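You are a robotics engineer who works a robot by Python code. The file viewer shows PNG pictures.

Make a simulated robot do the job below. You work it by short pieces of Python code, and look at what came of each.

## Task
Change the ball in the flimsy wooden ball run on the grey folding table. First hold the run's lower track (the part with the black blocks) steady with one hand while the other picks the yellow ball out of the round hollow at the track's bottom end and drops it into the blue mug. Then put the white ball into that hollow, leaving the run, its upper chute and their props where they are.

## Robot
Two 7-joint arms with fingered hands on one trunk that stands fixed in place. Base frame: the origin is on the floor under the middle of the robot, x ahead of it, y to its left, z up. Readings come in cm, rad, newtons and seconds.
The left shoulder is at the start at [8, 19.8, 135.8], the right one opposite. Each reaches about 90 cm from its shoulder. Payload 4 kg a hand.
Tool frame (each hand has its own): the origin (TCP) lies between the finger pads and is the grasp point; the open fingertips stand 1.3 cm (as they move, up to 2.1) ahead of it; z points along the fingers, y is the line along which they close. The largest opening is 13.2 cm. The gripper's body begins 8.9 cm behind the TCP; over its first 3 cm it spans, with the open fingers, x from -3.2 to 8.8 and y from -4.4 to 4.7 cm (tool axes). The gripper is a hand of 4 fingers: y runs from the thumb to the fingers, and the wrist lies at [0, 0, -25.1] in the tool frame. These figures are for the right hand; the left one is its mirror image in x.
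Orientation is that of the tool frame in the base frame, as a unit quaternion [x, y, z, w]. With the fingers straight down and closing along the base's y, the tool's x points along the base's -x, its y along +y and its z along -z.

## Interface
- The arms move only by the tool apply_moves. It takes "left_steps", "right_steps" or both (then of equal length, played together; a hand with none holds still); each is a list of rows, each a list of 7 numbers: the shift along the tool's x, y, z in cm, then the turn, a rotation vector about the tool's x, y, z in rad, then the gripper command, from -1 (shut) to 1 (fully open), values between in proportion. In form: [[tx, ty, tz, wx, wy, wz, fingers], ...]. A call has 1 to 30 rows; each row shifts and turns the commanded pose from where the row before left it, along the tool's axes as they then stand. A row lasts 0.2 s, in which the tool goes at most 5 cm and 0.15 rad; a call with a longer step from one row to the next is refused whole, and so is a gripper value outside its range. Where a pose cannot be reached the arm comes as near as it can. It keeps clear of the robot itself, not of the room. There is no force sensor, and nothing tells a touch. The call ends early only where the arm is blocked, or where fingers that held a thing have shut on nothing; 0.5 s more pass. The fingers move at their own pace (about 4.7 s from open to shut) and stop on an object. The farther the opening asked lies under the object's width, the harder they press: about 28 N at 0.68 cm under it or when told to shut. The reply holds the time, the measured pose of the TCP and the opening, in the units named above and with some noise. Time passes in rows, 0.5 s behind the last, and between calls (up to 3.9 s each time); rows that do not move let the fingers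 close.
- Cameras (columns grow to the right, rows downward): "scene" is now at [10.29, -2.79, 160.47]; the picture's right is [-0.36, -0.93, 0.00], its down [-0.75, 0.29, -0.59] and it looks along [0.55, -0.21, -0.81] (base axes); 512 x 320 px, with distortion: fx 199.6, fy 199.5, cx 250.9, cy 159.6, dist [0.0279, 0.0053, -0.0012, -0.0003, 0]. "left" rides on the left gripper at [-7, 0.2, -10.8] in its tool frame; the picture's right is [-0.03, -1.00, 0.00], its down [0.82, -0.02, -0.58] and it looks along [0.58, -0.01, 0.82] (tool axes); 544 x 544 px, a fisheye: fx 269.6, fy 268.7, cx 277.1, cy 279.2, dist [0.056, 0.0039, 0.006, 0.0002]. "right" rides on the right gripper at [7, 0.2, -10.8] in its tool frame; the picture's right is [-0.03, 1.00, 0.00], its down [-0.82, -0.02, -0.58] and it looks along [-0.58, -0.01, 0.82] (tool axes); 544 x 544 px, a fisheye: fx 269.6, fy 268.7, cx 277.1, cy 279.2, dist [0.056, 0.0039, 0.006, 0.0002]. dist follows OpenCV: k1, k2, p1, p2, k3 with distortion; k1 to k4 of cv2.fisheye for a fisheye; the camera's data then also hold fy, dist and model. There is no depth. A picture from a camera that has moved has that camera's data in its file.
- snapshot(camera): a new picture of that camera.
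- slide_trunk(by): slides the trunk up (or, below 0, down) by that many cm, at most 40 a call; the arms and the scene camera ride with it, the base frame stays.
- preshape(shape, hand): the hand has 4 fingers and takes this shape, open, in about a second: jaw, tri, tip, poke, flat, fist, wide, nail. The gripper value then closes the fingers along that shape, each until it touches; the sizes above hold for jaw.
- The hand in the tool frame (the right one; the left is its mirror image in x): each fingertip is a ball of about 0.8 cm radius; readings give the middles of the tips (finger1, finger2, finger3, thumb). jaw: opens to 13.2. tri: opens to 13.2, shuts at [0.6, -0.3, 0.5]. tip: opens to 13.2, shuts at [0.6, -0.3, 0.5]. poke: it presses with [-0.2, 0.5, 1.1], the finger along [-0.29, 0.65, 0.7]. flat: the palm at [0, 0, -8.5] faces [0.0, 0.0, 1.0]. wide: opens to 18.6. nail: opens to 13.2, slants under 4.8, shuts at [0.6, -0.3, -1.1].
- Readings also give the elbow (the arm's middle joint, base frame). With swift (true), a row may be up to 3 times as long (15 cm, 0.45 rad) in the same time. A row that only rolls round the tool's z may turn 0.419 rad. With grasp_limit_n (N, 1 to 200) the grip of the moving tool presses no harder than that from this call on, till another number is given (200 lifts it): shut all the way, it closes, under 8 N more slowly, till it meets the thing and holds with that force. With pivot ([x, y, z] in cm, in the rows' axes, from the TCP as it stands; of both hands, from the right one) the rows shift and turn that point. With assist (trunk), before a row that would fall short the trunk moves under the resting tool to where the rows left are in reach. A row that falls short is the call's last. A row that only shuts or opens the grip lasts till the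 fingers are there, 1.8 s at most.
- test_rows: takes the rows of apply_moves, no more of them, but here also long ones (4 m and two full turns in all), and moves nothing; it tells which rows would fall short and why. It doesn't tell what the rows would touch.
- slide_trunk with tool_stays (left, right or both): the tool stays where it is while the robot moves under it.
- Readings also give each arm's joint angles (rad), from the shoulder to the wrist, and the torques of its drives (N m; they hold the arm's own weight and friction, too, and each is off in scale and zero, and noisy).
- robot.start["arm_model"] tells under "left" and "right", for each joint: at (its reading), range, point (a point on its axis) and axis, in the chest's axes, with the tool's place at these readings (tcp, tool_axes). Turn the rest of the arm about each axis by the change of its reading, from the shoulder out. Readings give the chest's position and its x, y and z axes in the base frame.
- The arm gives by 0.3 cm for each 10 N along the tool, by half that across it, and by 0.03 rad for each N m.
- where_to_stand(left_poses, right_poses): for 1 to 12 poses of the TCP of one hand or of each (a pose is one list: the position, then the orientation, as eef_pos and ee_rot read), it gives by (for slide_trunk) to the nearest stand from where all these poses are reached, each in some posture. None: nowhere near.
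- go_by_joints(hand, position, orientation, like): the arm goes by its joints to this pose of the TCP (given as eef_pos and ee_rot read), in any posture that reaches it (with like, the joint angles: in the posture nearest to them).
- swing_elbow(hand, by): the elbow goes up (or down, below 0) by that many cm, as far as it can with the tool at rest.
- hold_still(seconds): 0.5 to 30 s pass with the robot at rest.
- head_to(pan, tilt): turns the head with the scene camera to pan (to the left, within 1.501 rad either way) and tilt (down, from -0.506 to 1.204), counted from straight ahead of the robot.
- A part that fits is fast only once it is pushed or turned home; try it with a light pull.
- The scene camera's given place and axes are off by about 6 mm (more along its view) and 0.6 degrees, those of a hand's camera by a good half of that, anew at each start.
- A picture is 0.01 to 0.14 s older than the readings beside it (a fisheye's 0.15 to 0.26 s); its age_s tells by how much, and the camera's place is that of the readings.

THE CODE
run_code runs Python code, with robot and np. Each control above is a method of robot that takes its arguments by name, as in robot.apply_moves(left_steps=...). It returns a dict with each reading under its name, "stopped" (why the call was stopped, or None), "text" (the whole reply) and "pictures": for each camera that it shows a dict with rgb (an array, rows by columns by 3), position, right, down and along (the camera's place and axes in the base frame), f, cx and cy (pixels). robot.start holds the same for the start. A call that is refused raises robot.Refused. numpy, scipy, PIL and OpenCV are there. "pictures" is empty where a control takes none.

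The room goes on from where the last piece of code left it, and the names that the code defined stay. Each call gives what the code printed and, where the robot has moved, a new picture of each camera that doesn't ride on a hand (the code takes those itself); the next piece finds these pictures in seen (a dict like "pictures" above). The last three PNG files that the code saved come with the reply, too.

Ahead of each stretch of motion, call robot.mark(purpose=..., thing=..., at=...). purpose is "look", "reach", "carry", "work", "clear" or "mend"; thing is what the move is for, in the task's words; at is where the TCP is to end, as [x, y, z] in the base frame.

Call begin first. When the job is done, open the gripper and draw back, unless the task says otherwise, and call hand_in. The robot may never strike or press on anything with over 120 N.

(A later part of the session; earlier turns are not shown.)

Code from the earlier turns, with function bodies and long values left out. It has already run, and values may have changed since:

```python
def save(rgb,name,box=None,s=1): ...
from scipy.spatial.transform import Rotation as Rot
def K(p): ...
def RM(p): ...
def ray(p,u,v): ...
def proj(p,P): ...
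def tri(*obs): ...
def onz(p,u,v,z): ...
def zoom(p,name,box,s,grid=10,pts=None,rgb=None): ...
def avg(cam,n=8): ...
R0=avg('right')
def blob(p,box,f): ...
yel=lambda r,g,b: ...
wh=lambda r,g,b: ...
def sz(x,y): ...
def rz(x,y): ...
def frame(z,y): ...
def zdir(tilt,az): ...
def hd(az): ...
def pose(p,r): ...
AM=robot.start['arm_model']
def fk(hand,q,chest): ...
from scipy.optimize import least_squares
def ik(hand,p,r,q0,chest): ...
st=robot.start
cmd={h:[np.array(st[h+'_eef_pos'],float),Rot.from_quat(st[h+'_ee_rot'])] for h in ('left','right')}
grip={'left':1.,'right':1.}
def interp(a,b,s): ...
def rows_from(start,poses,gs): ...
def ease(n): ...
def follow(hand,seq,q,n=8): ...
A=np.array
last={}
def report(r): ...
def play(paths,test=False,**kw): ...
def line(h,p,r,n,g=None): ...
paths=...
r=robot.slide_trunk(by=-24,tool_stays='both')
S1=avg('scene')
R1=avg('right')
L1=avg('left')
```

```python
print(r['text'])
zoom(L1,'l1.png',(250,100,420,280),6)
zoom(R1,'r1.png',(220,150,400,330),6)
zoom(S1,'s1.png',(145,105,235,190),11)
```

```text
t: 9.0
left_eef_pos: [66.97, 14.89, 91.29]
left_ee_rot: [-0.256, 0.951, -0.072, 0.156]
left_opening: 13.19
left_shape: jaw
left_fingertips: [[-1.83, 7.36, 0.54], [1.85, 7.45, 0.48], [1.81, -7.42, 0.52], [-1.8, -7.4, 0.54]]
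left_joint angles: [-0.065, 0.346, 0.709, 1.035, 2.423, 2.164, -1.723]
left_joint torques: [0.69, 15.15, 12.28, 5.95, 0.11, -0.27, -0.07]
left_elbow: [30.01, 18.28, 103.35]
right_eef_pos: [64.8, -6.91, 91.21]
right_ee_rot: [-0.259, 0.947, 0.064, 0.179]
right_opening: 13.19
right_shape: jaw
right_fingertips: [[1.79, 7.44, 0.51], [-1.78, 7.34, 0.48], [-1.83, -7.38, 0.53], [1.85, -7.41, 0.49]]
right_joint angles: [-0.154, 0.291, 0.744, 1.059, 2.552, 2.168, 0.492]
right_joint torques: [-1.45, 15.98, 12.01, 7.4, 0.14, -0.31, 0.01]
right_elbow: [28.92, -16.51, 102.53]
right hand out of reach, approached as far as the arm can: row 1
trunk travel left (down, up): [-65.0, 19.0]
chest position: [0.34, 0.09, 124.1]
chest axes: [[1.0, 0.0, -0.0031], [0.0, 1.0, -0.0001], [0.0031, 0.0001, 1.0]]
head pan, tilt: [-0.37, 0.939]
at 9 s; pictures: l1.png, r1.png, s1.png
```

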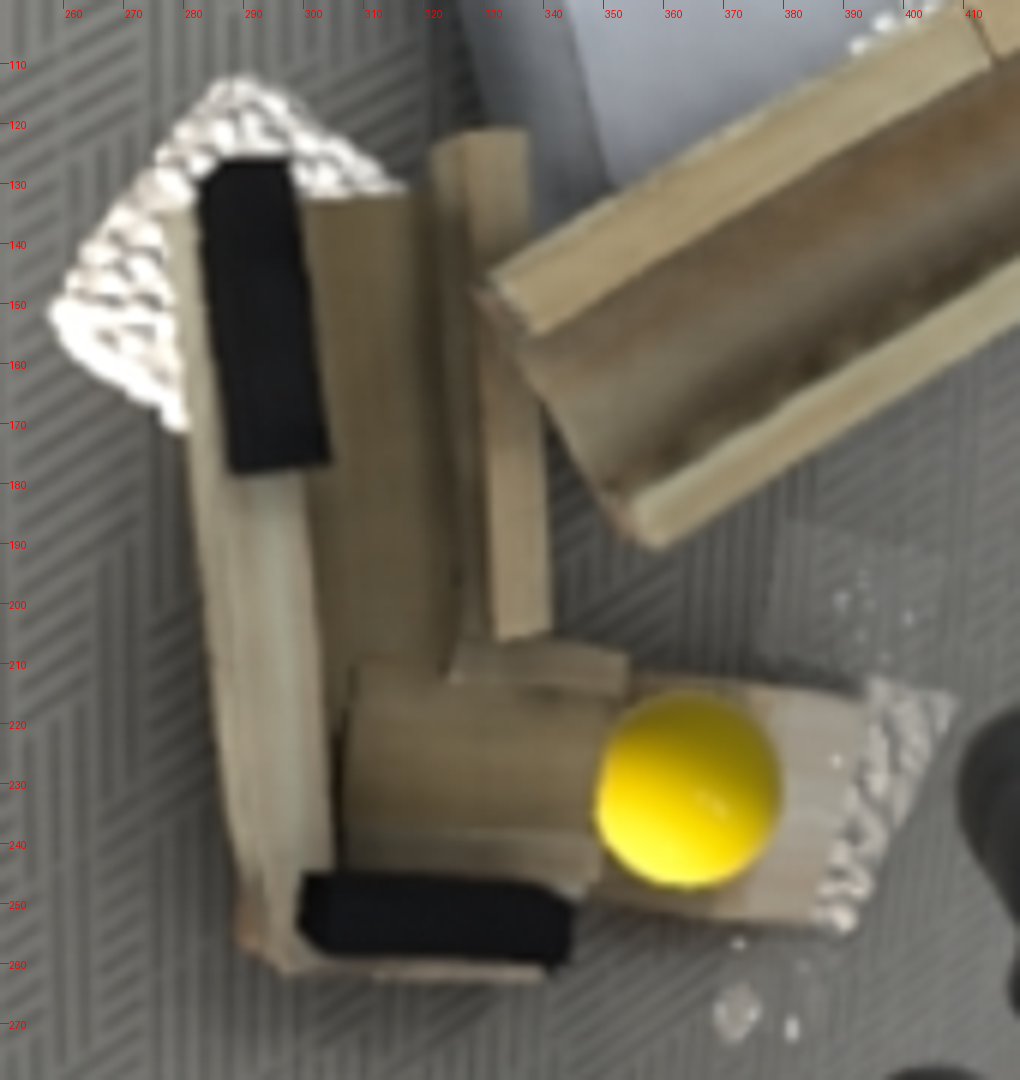

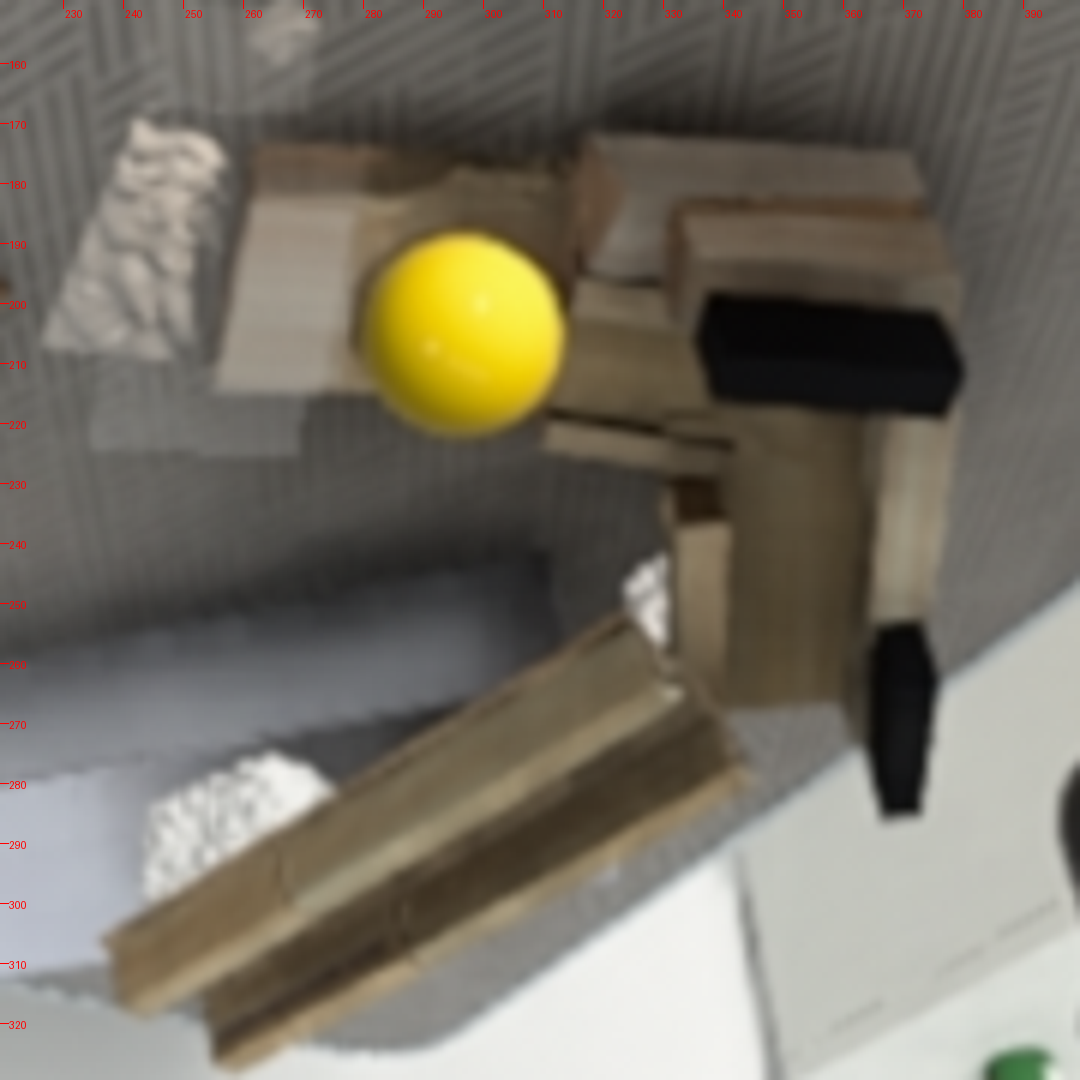

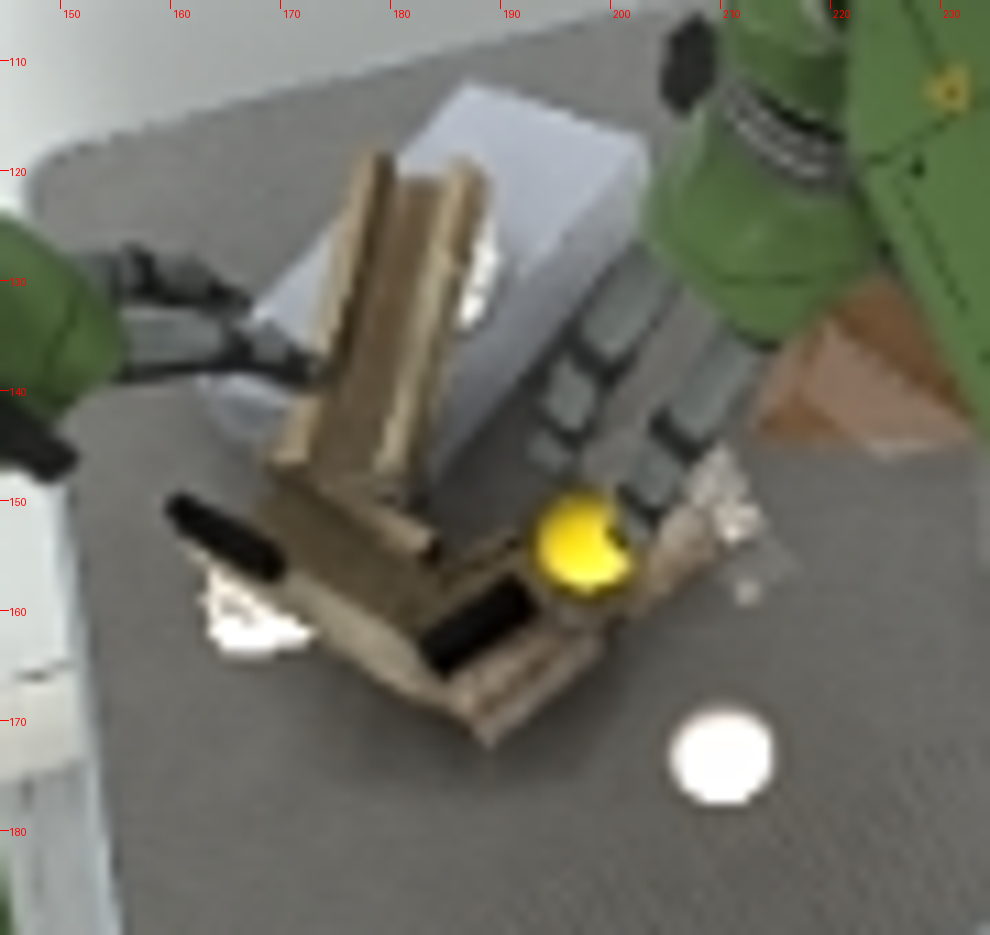

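```python
def lz(x,y): return (250+x/6-.5,100+y/6-.5)
def rz(x,y): return (220+x/6-.5,150+y/6-.5)
F={}
for n,a,b in [('b2 top far in',(290,156),(882,820)),('b2 top far out',(222,158),(920,816)),('b2 top near in',(332,464),(892,690)),('b2 top near out',(258,468),(938,685)),
  ('b1 top ballend in',(575,900),(708,402)),('b1 top ballend out',(570,965),(712,365)),('b1 top corner in',(330,890),(948,416)),('b1 top corner out',(330,955),(963,378)),
  ('inrail near top out',(552,632),(678,522)),('inrail near top in',(495,640),(728,524)),
  ('lowrail end out',(628,655),(545,450)),('lowrail end in',(625,697),(546,422)),('lowrail start in',(452,682),(735,448)),
  ('plate far',(868,695),(215,390)),('plate near',(822,922),(245,195)),
  ('chute low r',(655,550),(660,685)),('chute low l',(505,268),(752,780))]:
    X,e=tri((L1,*lz(*a)),(R1,*rz(*b)));F[n]=X;print(n,X,e)
print('board corner',tri((L1,989/2-.5,303/2-.5),(R1,280/2-.5,525/2-.5)))
print('board centre',tri((L1,953/2-.5,484/2-.5),(R1,207/2-.5,395/2-.5)),tri((R0,527/2-.5,739/2-.5),(R1,207/2-.5,395/2-.5)))
print('box corner',tri((L1,957/2-.5,273/2-.5),(R1,374/2-.5,576/2-.5)))
from scipy.ndimage import map_coordinates,gaussian_filter
def sphere(p,u,v,rp,ch,angs=None):
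    im=ch(np.asarray(p['rgb'],float));pts=[]
    for a in (np.arange(0,360,6) if angs is None else angs):
        d=A([np.cos(np.radians(a)),np.sin(np.radians(a))]);rs=np.arange(rp*.75,rp*1.25,.1)
        pr=map_coordinates(im,[v+rs*d[1],u+rs*d[0]],order=3);g=-np.gradient(gaussian_filter(pr,4));i=g.argmax();pts.append([u+rs[i]*d[0],v+rs[i]*d[1]])
    D=A([ray(p,*q)[1] for q in pts])
    s=least_squares(lambda x:(np.arccos(np.clip(D@(lambda d:d/np.linalg.norm(d))(ray(p,x[0],x[1])[1])/np.linalg.norm(D,axis=1),-1,1))-x[2])*270,[u,v,rp/270],loss='soft_l1',f_scale=.3)
    return s.x,np.median(abs(s.fun))
cy=lambda im:im[...,0]+im[...,1]-2*im[...,2]
cw=lambda im:im.mean(2)
for n,obs in [('yellow',[(L1,364,231,15.5,cy),(R1,297,205,16.5,cy),(R0,364,342.7,9,cy)]),('white',[(L1,330,320,15,cw),(R1,341.5,109,21,cw),(R0,361.3,300,10,cw)])]:
    ss=[sphere(*o) for o in obs];X,e=tri(*[(o[0],s[0][0],s[0][1]) for o,s in zip(obs[:2],ss)]);F[n]=X
    print(n,X,e,[(round(np.linalg.norm(X-o[0]['position'])*np.sin(s[0][2]),2),round(s[1],2),s[0][:2],proj(o[0],X)) for o,s in zip(obs,ss)])
```

```text
b2 top far in [77.46 15.77 79.27] [0.07 0.07]
b2 top far out [76.89 16.6  79.23] [0.04 0.04]
b2 top near in [73.9  12.68 78.66] [0.05 0.05]
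b2 top near out [73.28 13.63 78.57] [0.01 0.01]
b1 top ballend in [69.98  4.31 77.37] [0.02 0.02]
b1 top ballend out [69.01  3.7  77.5 ] [0.1 0.1]
b1 top corner in [67.91  8.64 77.37] [0.08 0.08]
b1 top corner out [66.95  8.06 77.48] [0.05 0.05]
inrail near top out [73.93  6.9  76.21] [0.12 0.12]
inrail near top in [73.28  7.81 76.33] [0.04 0.04]
lowrail end out [74.79  4.36 74.48] [0.04 0.04]
lowrail end in [74.09  3.92 74.44] [0.02 0.02]
lowrail start in [72.37  7.56 74.97] [0.05 0.05]
plate far [77.53 -2.11 73.19] [0.01 0.01]
plate near [72.6  -3.95 73.38] [0.09 0.09]
chute low r [75.64  7.32 79.15] [0.01 0.01]
chute low l [77.99 11.94 78.92] [0.11 0.11]
board corner (array([ 98.95, -15.39,  71.47]), array([0.72, 0.72]))
board centre (array([ 84.13, -21.87,  71.88]), array([0.1, 0.1])) (array([ 83.13, -21.54,  72.85]), array([0.11, 0.11]))
box corner (array([94.36, -6.49, 76.21]), array([0.06, 0.06]))
yellow [73.2   1.34 74.  ] [0.08 0.08] [(np.float64(1.94), np.float64(0.32), array([363.94, 231.41]), array([[363.4 , 231.74]])), (np.float64(1.93), np.float64(0.2), array([297.18, 205.19]), array([[296.67, 205.64]])), (np.float64(1.87), np.float64(0.07), array([363.89, 342.87]), array([[363.56, 342.76]]))]
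white [60.97 -1.47 73.67] [0.03 0.03] [(np.float64(2.06), np.float64(0.11), array([329.83, 319.53]), array([[329.64, 319.72]])), (np.float64(2.03), np.float64(0.12), array([341.01, 109.7 ]), array([[340.69, 109.91]])), (np.float64(1.91), np.float64(0.38), array([361.27, 300.09]), array([[360.57, 300.14]]))]
at 9 s; pictures: none, as the robot has not moved
```

```python
def enh(p,lo=20,hi=170): return np.clip((np.asarray(p['rgb'],float)-lo)/(hi-lo),0,1)**.8*255
zoom(R1,'r1.png',(245,160,345,240),11,rgb=enh(R1))
zoom(L1,'l1.png',(315,195,405,275),12,rgb=enh(L1,40,190))
zoom(R0,'r0.png',(330,310,405,365),14,rgb=enh(R0))
Y=F['yellow'];U=hd(-64.4);V=hd(25.6)
def uv(X): d=A(X)-Y;return A([d@U,d@V,X[2]])
for n in F: print(n,uv(F[n]))
for zc in (100,105,110):
  for tilt in (10,12,14,16,18,20):
    q,e=ik('right',Y,frame(zdir(tilt,25),hd(115)),A(last['right_joint angles']),A([.3,0,zc]));q2,e2=ik('left',A([75.4,14.7,78.6]),frame(zdir(tilt,40),hd(130)),A(last['left_joint angles']),A([.3,0,zc]));print(zc,tilt,round(e,2),q,round(e2,2),q2)
```

```text
b2 top far in [-11.18  10.07  79.27]
b2 top far out [-12.17   9.93  79.23]
b2 top near in [-9.92  5.53 78.66]
b2 top near out [-11.05   5.38  78.57]
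b1 top ballend in [-4.07 -1.62 77.37]
b1 top ballend out [-3.95 -2.76 77.5 ]
b1 top corner in [-8.87 -1.62 77.37]
b1 top corner out [-8.76 -2.74 77.48]
inrail near top out [-4.7   3.06 76.21]
inrail near top in [-5.8   2.87 76.33]
lowrail end out [-2.04  2.74 74.48]
lowrail end in [-1.94  1.91 74.44]
lowrail start in [-5.97  1.94 74.97]
plate far [ 4.98  2.42 73.19]
plate near [ 4.51 -2.83 73.38]
chute low r [-4.34  4.78 79.15]
chute low l [-7.49  8.9  78.92]
yellow [ 0.  0. 74.]
white [ -2.75 -12.24  73.67]
100 10 0.0 [-0.31  1.31  0.05  0.41  2.52  1.96  0.8 ] 0.0 [-0.12  1.47 -0.03  0.37  2.31  2.08 -1.48]
100 12 0.0 [-0.3   1.19  0.17  0.47  2.51  2.    0.78] 0.0 [-0.13  1.35  0.1   0.41  2.25  2.13 -1.51]
100 14 0.0 [-0.3   1.1   0.25  0.53  2.51  2.01  0.77] 0.0 [-0.14  1.27  0.19  0.44  2.21  2.15 -1.52]
100 16 0.0 [-0.3   1.03  0.32  0.57  2.51  2.01  0.77] 0.0 [-0.15  1.2   0.25  0.48  2.18  2.16 -1.53]
100 18 0.0 [-0.3   0.96  0.37  0.62  2.52  2.01  0.78] 0.0 [-0.16  1.14  0.3   0.51  2.15  2.16 -1.53]
100 20 0.0 [-0.3   0.9   0.41  0.66  2.53  2.    0.78] 0.0 [-0.17  1.09  0.35  0.53  2.12  2.16 -1.53]
105 10 0.0 [-0.31  1.3  -0.02  0.4   2.59  1.82  0.87] 0.0 [-0.12  1.38 -0.02  0.38  2.36  1.98 -1.42]
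105 12 0.0 [-0.3   1.16  0.12  0.47  2.58  1.87  0.85] 0.0 [-0.13  1.27  0.09  0.43  2.31  2.02 -1.44]
105 14 0.0 [-0.3   1.06  0.21  0.53  2.57  1.88  0.84] 0.0 [-0.14  1.19  0.17  0.47  2.27  2.04 -1.45]
105 16 0.0 [-0.3   0.98  0.27  0.58  2.58  1.88  0.84] 0.0 [-0.15  1.12  0.23  0.5   2.24  2.05 -1.45]
105 18 0.0 [-0.3   0.92  0.32  0.62  2.58  1.88  0.84] 0.0 [-0.16  1.07  0.27  0.54  2.21  2.05 -1.45]
105 20 0.0 [-0.3   0.86  0.36  0.67  2.6   1.87  0.84] 0.0 [-0.17  1.02  0.31  0.57  2.19  2.05 -1.44]
110 10 0.24 [-0.31  1.39 -0.21  0.33  2.69  1.59  0.96] 0.01 [-0.12  1.43 -0.16  0.34  2.45  1.79 -1.31]
110 12 0.0 [-0.3   1.19  0.    0.42  2.66  1.69  0.93] 0.0 [-0.13  1.25  0.02  0.42  2.39  1.88 -1.35]
110 14 0.0 [-0.3   1.06  0.12  0.49  2.65  1.72  0.91] 0.0 [-0.14  1.16  0.11  0.46  2.35  1.9  -1.36]
110 16 0.0 [-0.3   0.97  0.19  0.55  2.65  1.73  0.9 ] 0.0 [-0.15  1.09  0.17  0.5   2.31  1.92 -1.36]
110 18 0.0 [-0.3   0.9   0.25  0.6   2.65  1.73  0.9 ] 0.0 [-0.16  1.03  0.21  0.54  2.28  1.92 -1.36]
110 20 0.0 [-0.3   0.84  0.29  0.65  2.66  1.72  0.91] 0.0 [-0.17  0.98  0.25  0.57  2.26  1.92 -1.35]
at 9 s; pictures: r1.png, l1.png, r0.png
```

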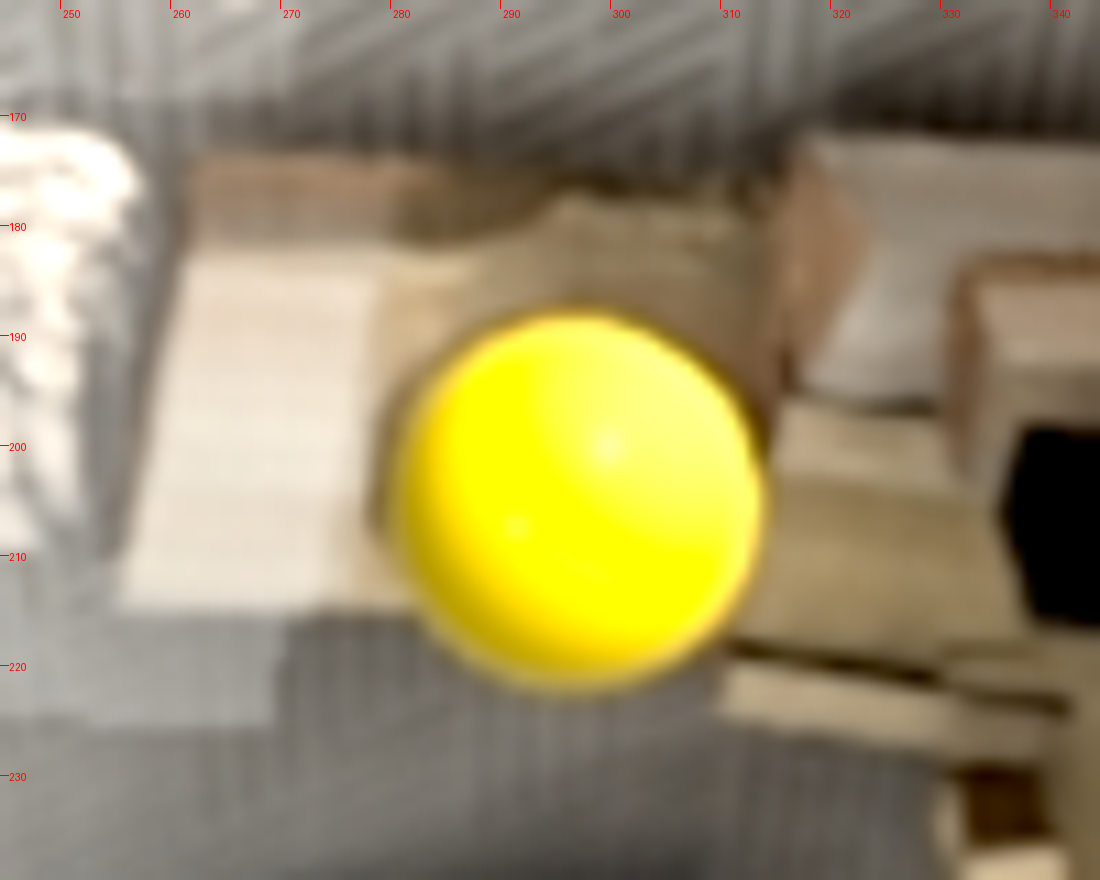

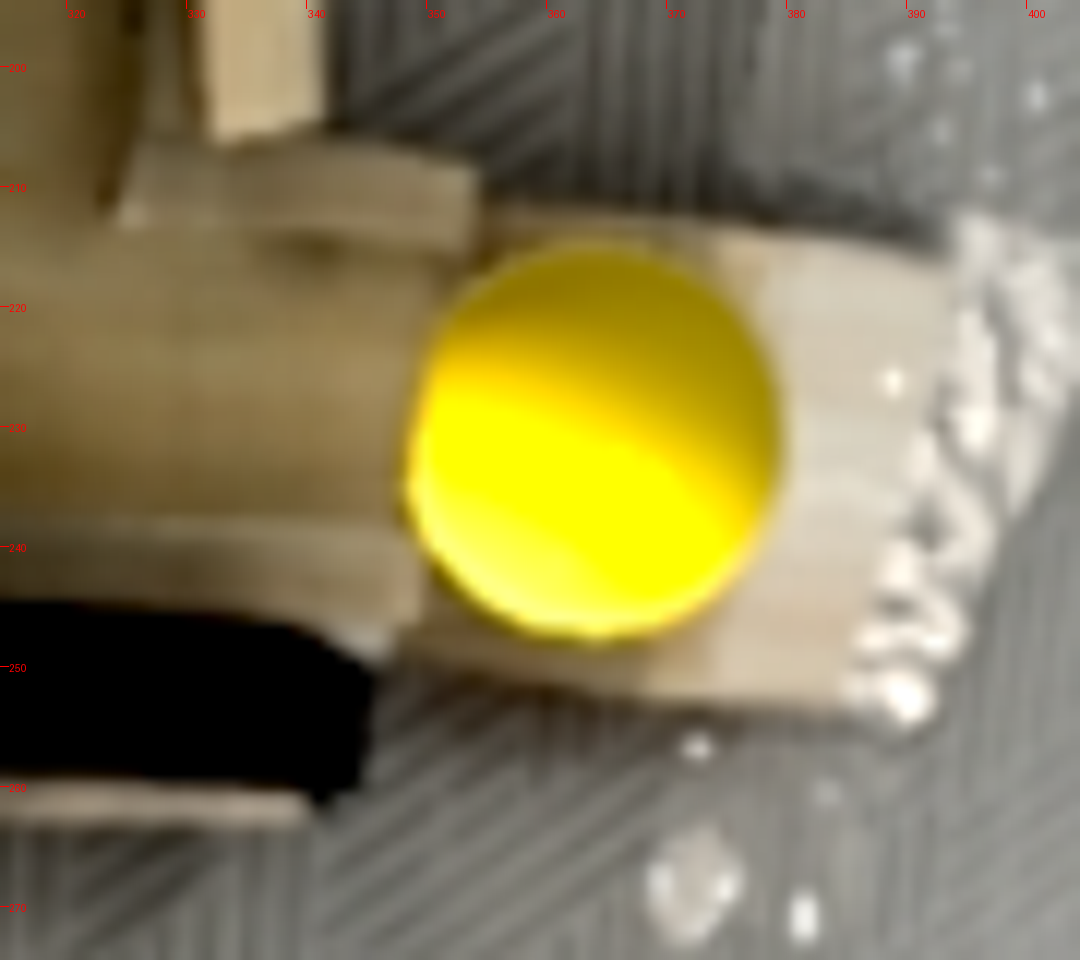

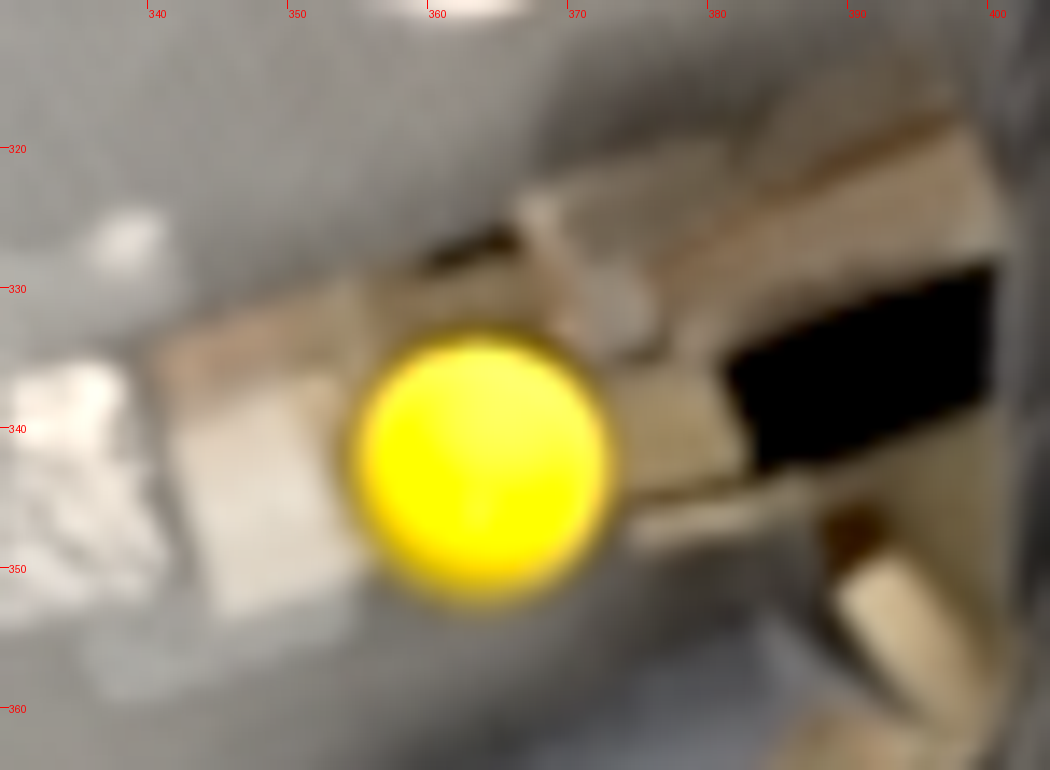

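```python
robot.mark(purpose='reach',thing="the run's lower track (left hand) and the yellow ball (right hand)",at=[67,15,91])
r=robot.slide_trunk(by=-17,tool_stays='both');report(r);print(r['chest position'],[l for l in r['text'].split('\n') if 'reach' in l])
r=robot.preshape(shape='tip',hand='right');report(r);print(r['right_fingertips'])
R2=avg('right');L2=avg('left',3)
save(R2['rgb'],'r2.png',s=2)
```

```text
stopped: None t 12.6
left [67.11 15.01 91.33] err [0.11 0.01 0.33] rot [ 0.2  0.2 -0.1] open 13.19 q [-0.07  0.41  0.74  1.05  2.32  2.33 -1.83] tq [ 0.68 15.56 12.09  5.79  0.11 -0.25 -0.06]
right [64.86 -6.84 91.37] err [-0.14  0.16  0.37] rot [-0.1  0.   0.2] open 13.19 q [-0.15  0.35  0.77  1.08  2.44  2.34  0.4 ] tq [-1.27 16.25 12.06  6.68  0.12 -0.32  0.09]
[0.36, 0.04, 119.66] ['right hand out of reach, approached as far as the arm can: row 1']
stopped: None t 13.5
left [67.11 15.01 91.33] err [0.11 0.01 0.33] rot [ 0.2  0.2 -0.1] open 13.19 q [-0.07  0.41  0.74  1.05  2.32  2.33 -1.83] tq [ 0.7  15.49 12.07  5.74  0.11 -0.25 -0.07]
right [64.86 -6.84 91.37] err [-0.14  0.16  0.37] rot [-0.1  0.   0.2] open 13.19 q [-0.15  0.35  0.77  1.08  2.44  2.34  0.4 ] tq [-0.99 16.54 12.24  7.01  0.11 -0.28  0.07]
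[[1.79, 7.44, 0.51], [-1.78, 7.34, 0.48], [-1.83, -7.38, 0.53], [1.85, -7.41, 0.49]]
at 14 s; pictures: scene, r2.png
```

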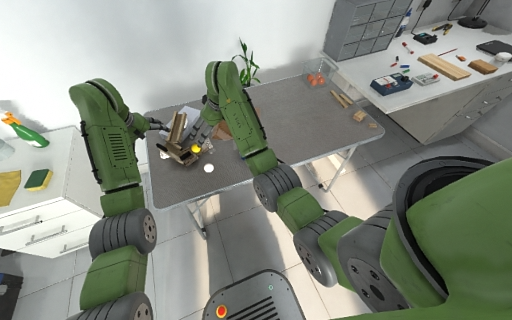

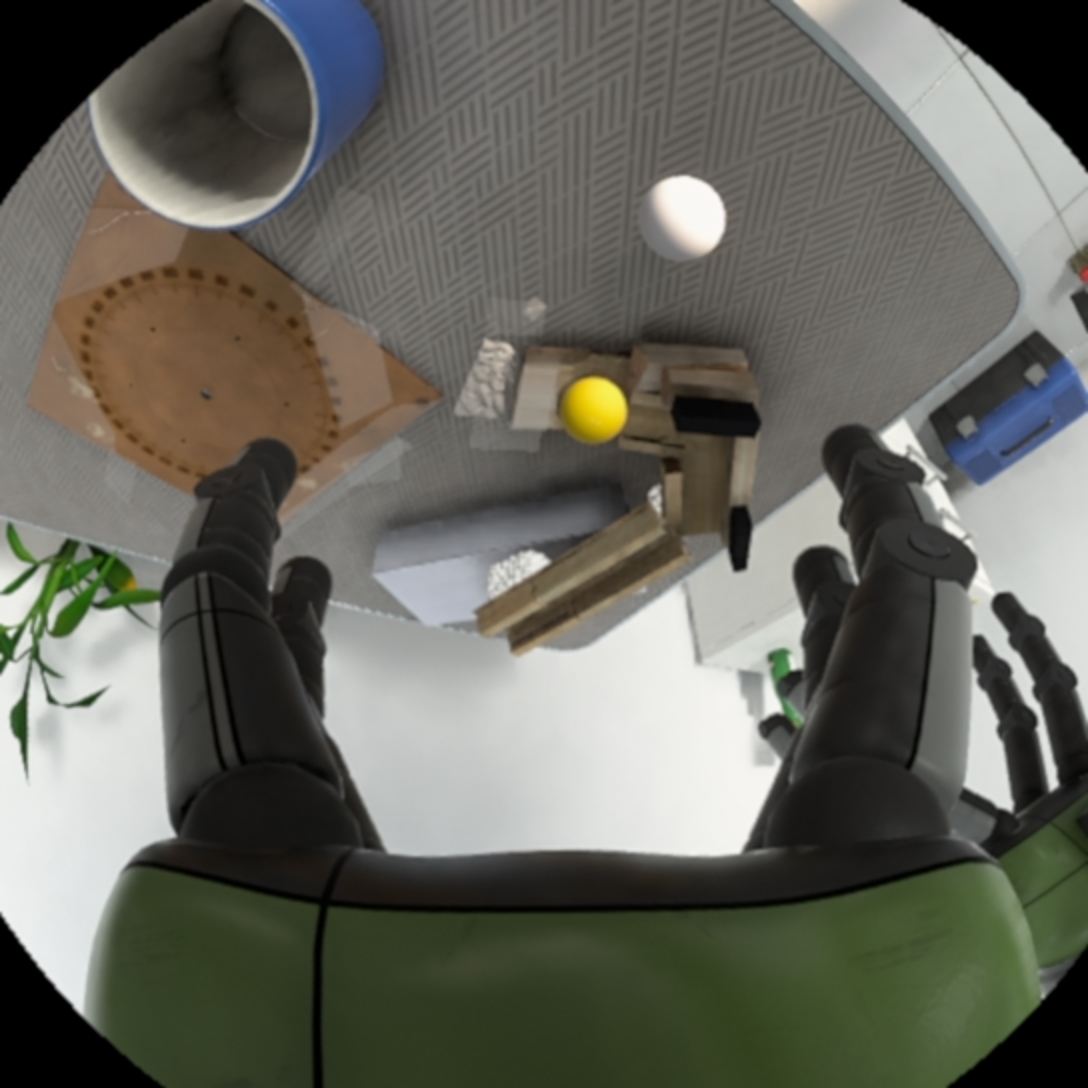

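```python
B2=np.mean([F[n] for n in F if n.startswith('b2')],0);print(B2)
RL=frame(zdir(13,30),hd(130))
zr=A([0,0,-1.])+np.tan(np.radians(14))*V-np.tan(np.radians(7))*U
RR=frame(zr,-V-A([0,0,np.tan(np.radians(14))]))
print(RL.as_matrix().T,RR.as_matrix().T)
zl=RL.apply([0,0,1]);zr=RR.apply([0,0,1])
GL=B2+zl*0.25;GR=Y-zr*0.55
for zc in (111,109): print(ik('left',GL,RL,A(last['left_joint angles']),A([.3,0,zc])),ik('right',GR,RR,A(last['right_joint angles'])+[0,0,0,0,0,0,1.5],A([.3,0,zc])))
PL=GL-zl*4.5+[0,0,9.5];PR=GR-zr*8.5+[0,0,9.5];print(PL,PR)
paths={'left':line('left',PL,RL,18,-0.58),'right':line('right',PR,RR,18,-0.1)}
t=play(paths,test=True)
```

```text
[75.38 14.67 78.93]
[[-0.75 -0.63 -0.22]
 [-0.64  0.77 -0.04]
 [ 0.19  0.11 -0.97]] [[ 0.45 -0.88 -0.11]
 [-0.88 -0.42 -0.24]
 [ 0.17  0.21 -0.96]]
(array([-0.13,  1.12,  0.11,  0.51,  2.4 ,  1.9 , -1.37]), np.float64(0.0007908094597992227)) (array([-0.25,  1.12,  0.08,  0.41,  2.8 ,  1.67, -0.73]), np.float64(0.0010286135976746563))
(array([-0.13,  1.12,  0.14,  0.52,  2.37,  1.96, -1.41]), np.float64(0.0007108186372142984)) (array([-0.25,  1.1 ,  0.15,  0.42,  2.77,  1.74, -0.75]), np.float64(0.0008046732726764258))
[74.55 14.19 92.57] [71.7  -0.57 92.22]
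every row is in reach
left fingertips at the last pose, as now bent (base frame): [[71.3, 21.1, 92.7], [68.6, 18.9, 91.9], [78.0, 7.5, 92.4], [80.7, 9.7, 93.2]]
right fingertips at the last pose, as now bent (base frame): [[65.9, -5.0, 90.0], [64.3, -1.8, 90.5], [77.2, 4.4, 94.0], [78.9, 1.3, 93.6]]
at 14 s; pictures: scene
```

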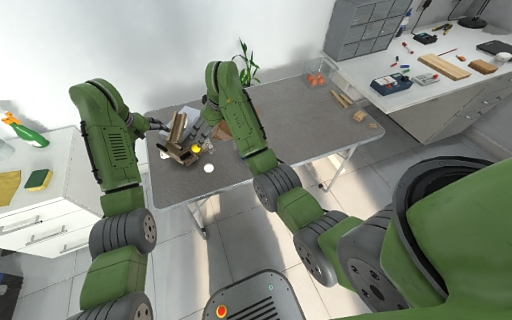

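```python
robot.mark(purpose='reach',thing="the run's lower track (left hand) and the yellow ball (right hand)",at=[float(x) for x in PL])
r=play(paths);print(r['right_fingertips'],r['left_fingertips'],r['chest position'])
R3=avg('right');L3=avg('left')
save(L3['rgb'],'l3.png',s=2);save(R3['rgb'],'r3.png',s=2)
```

```text
stopped: None t 18.0
left [74.58 14.25 92.99] err [0.03 0.06 0.42] rot [-0.1  0.1 -0.3] open 2.78 q [-0.14  1.05  0.31  0.55  2.27  2.13 -1.52] tq [ 0.41 20.29 12.78  5.89 -0.13 -0.19 -0.11]
right [71.5  -0.44 92.44] err [-0.2   0.13  0.22] rot [-0.1 -0.1  0.1] open 5.92 q [-0.24  0.92  0.49  0.5   2.6   2.08 -0.9 ] tq [-1.42 21.02 12.75  7.62  0.19 -0.24  0.04]
[[1.82, 3.81, 0.61], [-1.81, 3.81, 0.6], [-1.81, -3.8, 0.56], [1.74, -3.84, 0.56]] [[-1.81, 2.21, 0.5], [1.76, 2.12, 0.51], [1.84, -2.21, 0.45], [-1.85, -2.17, 0.52]] [0.46, -0.06, 119.61]
at 18 s; pictures: scene, l3.png, r3.png
```

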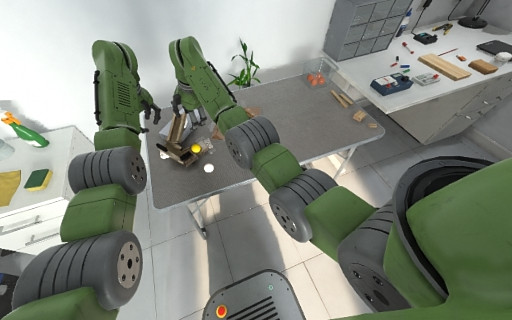

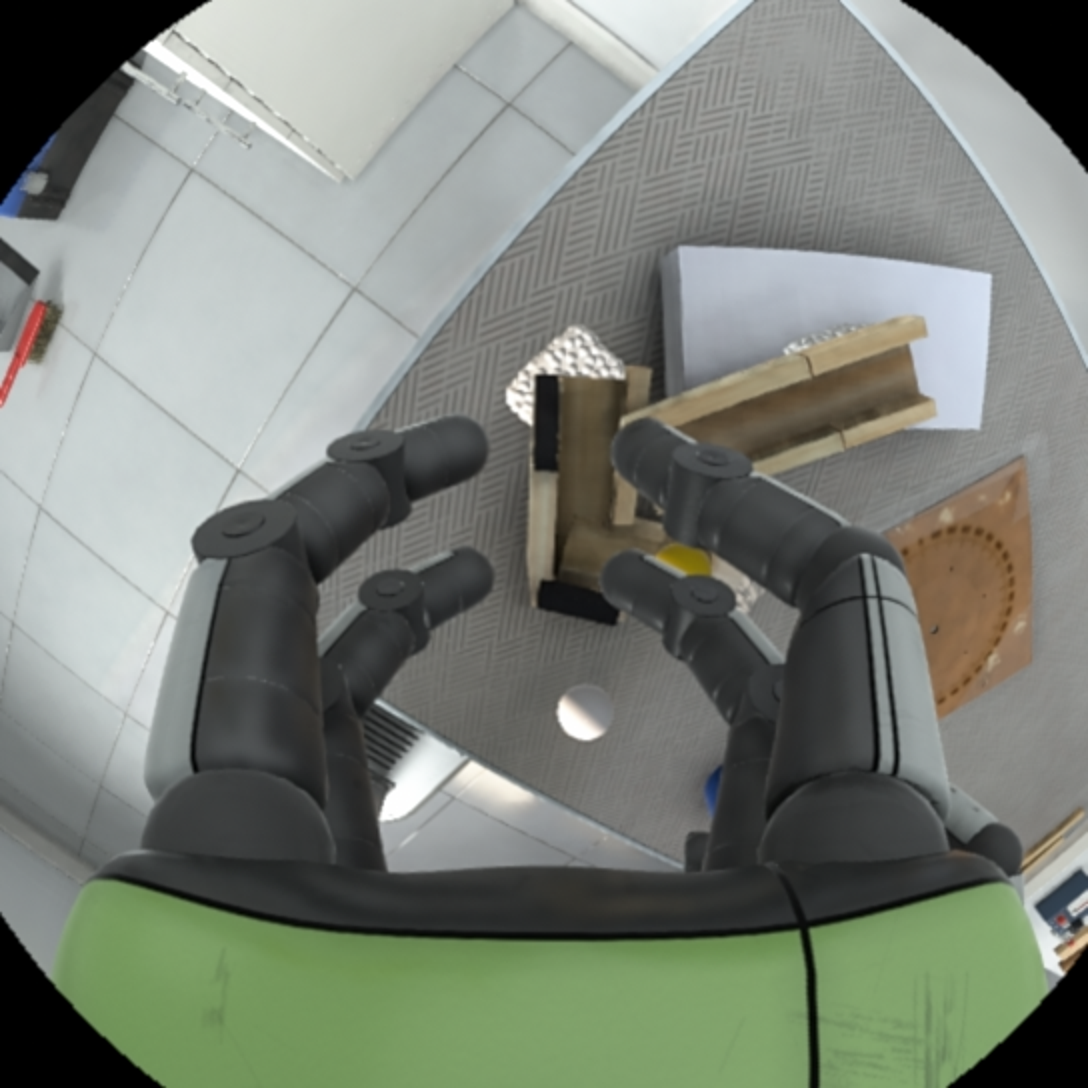

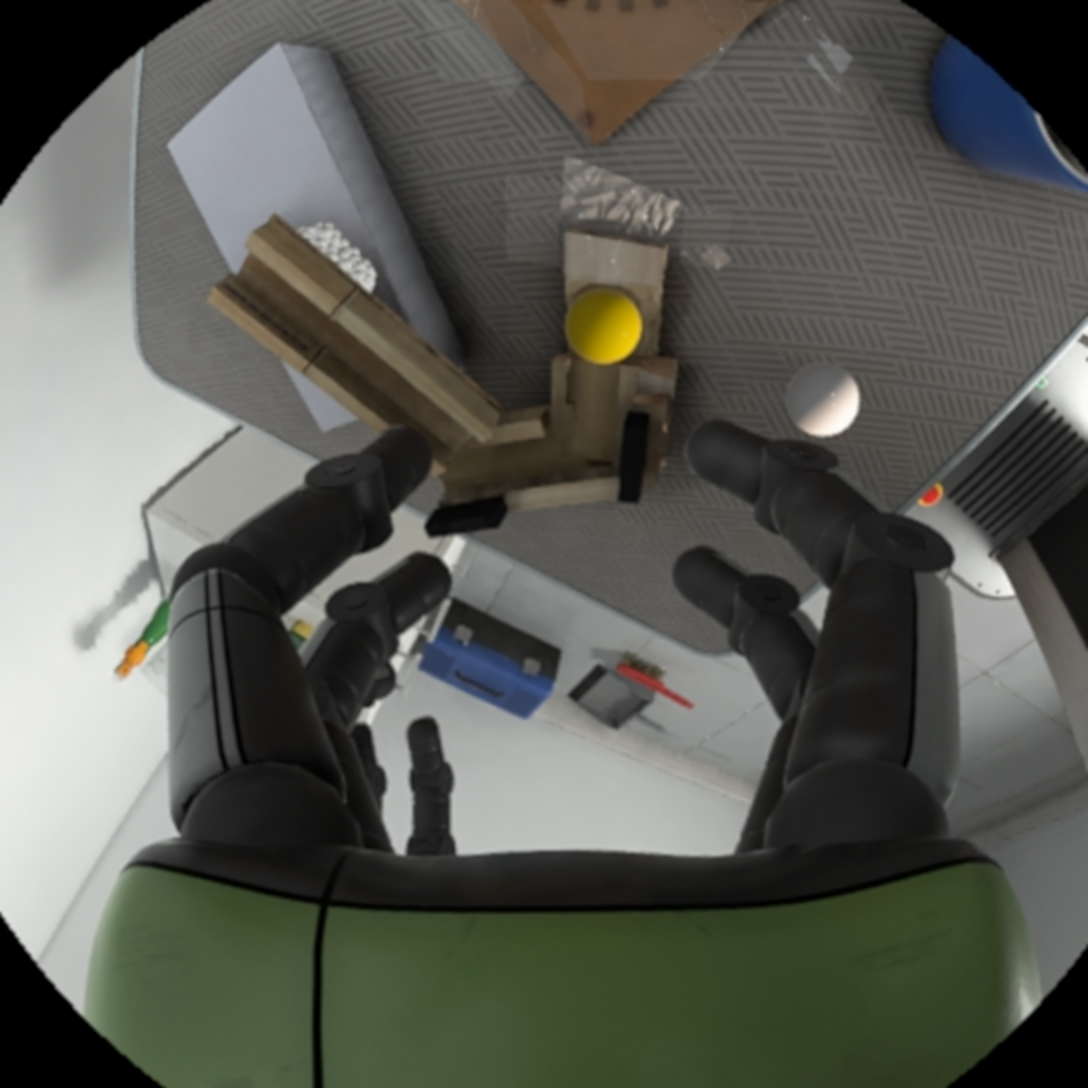

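```python
zoom(R3,'r3.png',(255,105,355,225),9,rgb=enh(R3,10,150))
zoom(L3,'l3.png',(245,160,345,320),7,rgb=enh(L3,0,190))
def mpose(h): return A(last[h+'_eef_pos']),Rot.from_quat(last[h+'_ee_rot'])
P_,R_=mpose('left')
for n,(u,v),x in [('tip',(458,446),-1.8),('dip',(367,443),-2.75),('pip',(243,522),-2.85),('tip',(641,450),-1.8),('dip',(713,459),-2.75),('pip2',(760,690),.75),('dip2',(703,594),.85)]:
    o,d=ray(L3,u/2-.5,v/2-.5);o=R_.inv().apply(o-P_);d=R_.inv().apply(d);print(n,o+d*(x-o[0])/d[0])
P_,R_=mpose('right')
print(proj(R3,P_+R_.apply(last['right_fingertips']))*2+1)
for n,obs in [('yellow',[(R1,297,205,16.5,cy),(R3,301.5,162.5,19,cy)]),('white',[(R1,341.5,109,21,cw),(R3,411,199.5,18,cw)]),('white',[(L1,330,320,15,cw),(L3,292,356,14,cw)])]:
    ss=[sphere(*o) for o in obs];X,e=tri(*[(o[0],s[0][0],s[0][1]) for o,s in zip(obs,ss)])
    print(n,X,e,[(round(np.linalg.norm(X-o[0]['position'])*np.sin(s[0][2]),2),round(s[1],2),s[0][:2],proj(o[0],F[n])) for o,s in zip(obs,ss)])
```

```text
tip [-1.8   2.43  1.14]
dip [-2.75  3.98 -0.87]
pip [-2.85  5.1  -4.21]
tip [-1.8  -2.04  1.15]
dip [-2.75 -3.06 -1.33]
pip2 [ 0.75 -4.04 -4.27]
dip2 [ 0.85 -3.55 -1.13]
[[721.18 451.58]
 [703.02 574.12]
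 [424.17 581.02]
 [399.33 462.96]]
yellow [73.02  1.22 74.12] [0.06 0.06] [(np.float64(1.92), np.float64(0.2), array([297.18, 205.19]), array([[296.67, 205.64]])), (np.float64(1.95), np.float64(0.12), array([301.35, 162.97]), array([[299.36, 163.27]]))]
white [60.88 -1.64 73.96] [0.05 0.05] [(np.float64(2.0), np.float64(0.12), array([341.01, 109.7 ]), array([[340.69, 109.91]])), (np.float64(2.04), np.float64(0.1), array([410.58, 199.11]), array([[408.41, 199.07]]))]
white [61.15 -1.11 74.45] [0.16 0.16] [(np.float64(2.01), np.float64(0.11), array([329.83, 319.53]), array([[329.64, 319.72]])), (np.float64(2.04), np.float64(0.11), array([292.43, 355.41]), array([[292.46, 352.99]]))]
at 18 s; pictures: r3.png, l3.png
```

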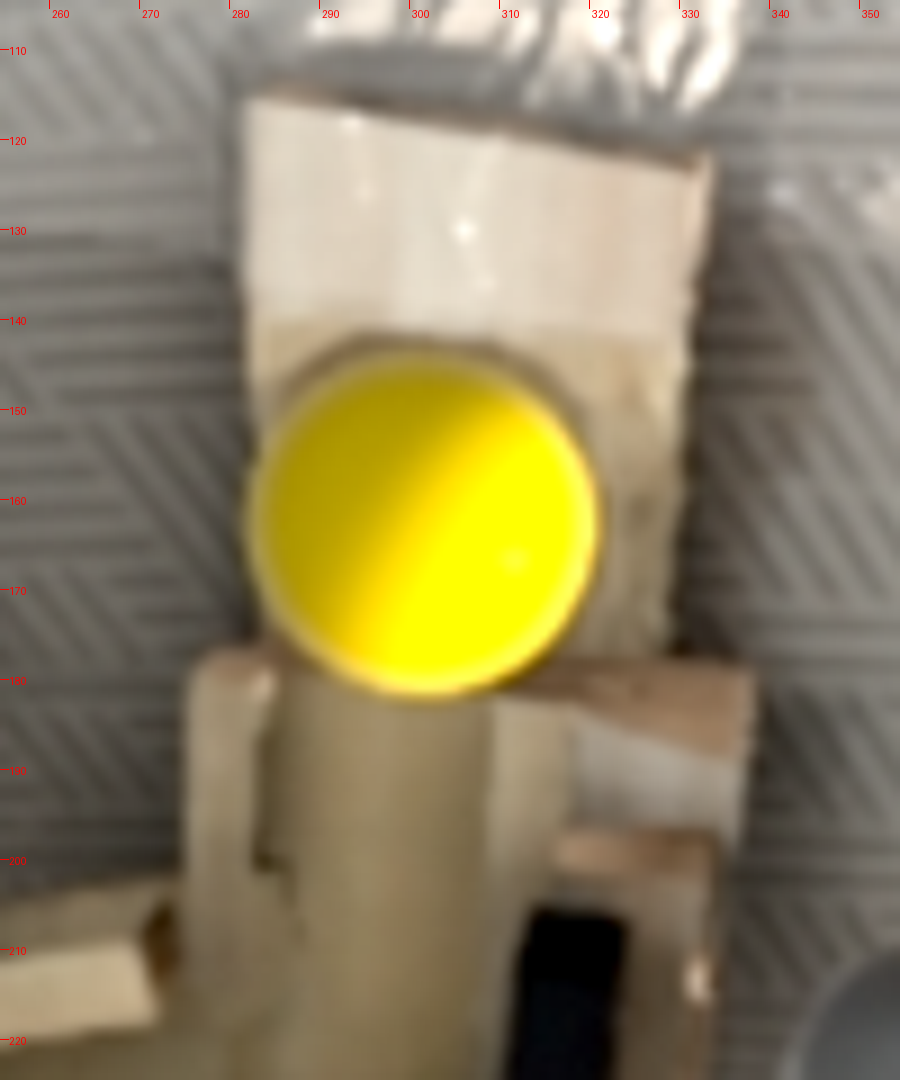

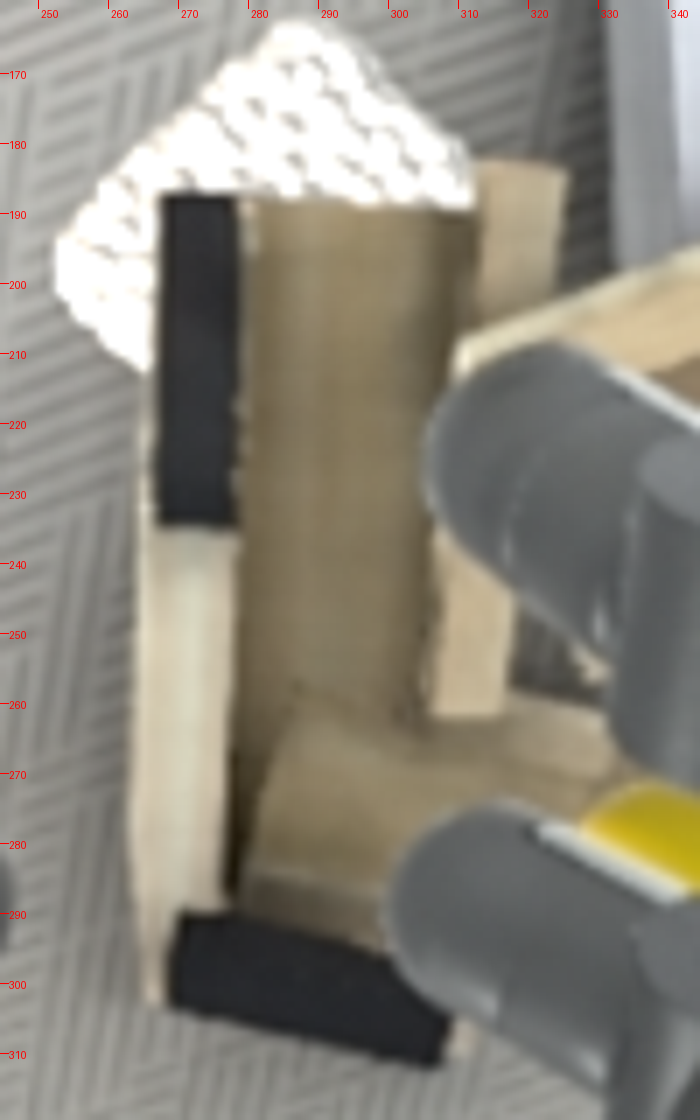

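```python
robot.mark(purpose='reach',thing="the run's lower track",at=[float(x) for x in PL-[0,0,9.5]])
POSE={'R3':mpose('right'),'L3':mpose('left')}
r=robot.slide_trunk(by=-9.5)
for h in cmd: cmd[h][0]=cmd[h][0]-[0,0,9.5]
report(r);print(r['chest position'],r['chest axes'])
R4=avg('right');L4=avg('left');S4=avg('scene')
save(L4['rgb'],'l4.png',s=2);save(R4['rgb'],'r4.png',s=2)
```

```text
stopped: None t 19.8
left [74.44 14.38 83.62] err [-0.11  0.19  0.55] rot [-0.1  0.1 -0.3] open 2.78 q [-0.13  1.05  0.29  0.57  2.26  2.15 -1.52] tq [ 0.73 21.16 12.89  5.86 -0.12 -0.25 -0.1 ]
right [71.49 -0.39 82.95] err [-0.21  0.18  0.23] rot [-0.1 -0.1  0.1] open 5.92 q [-0.24  0.92  0.49  0.49  2.6   2.08 -0.89] tq [-1.45 21.93 12.69  7.3   0.1  -0.23  0.02]
[0.4, 0.06, 110.11] [[1.0, 0.0, -0.004], [0.0, 1.0, -0.0002], [0.004, 0.0002, 1.0]]
at 20 s; pictures: scene, l4.png, r4.png
```

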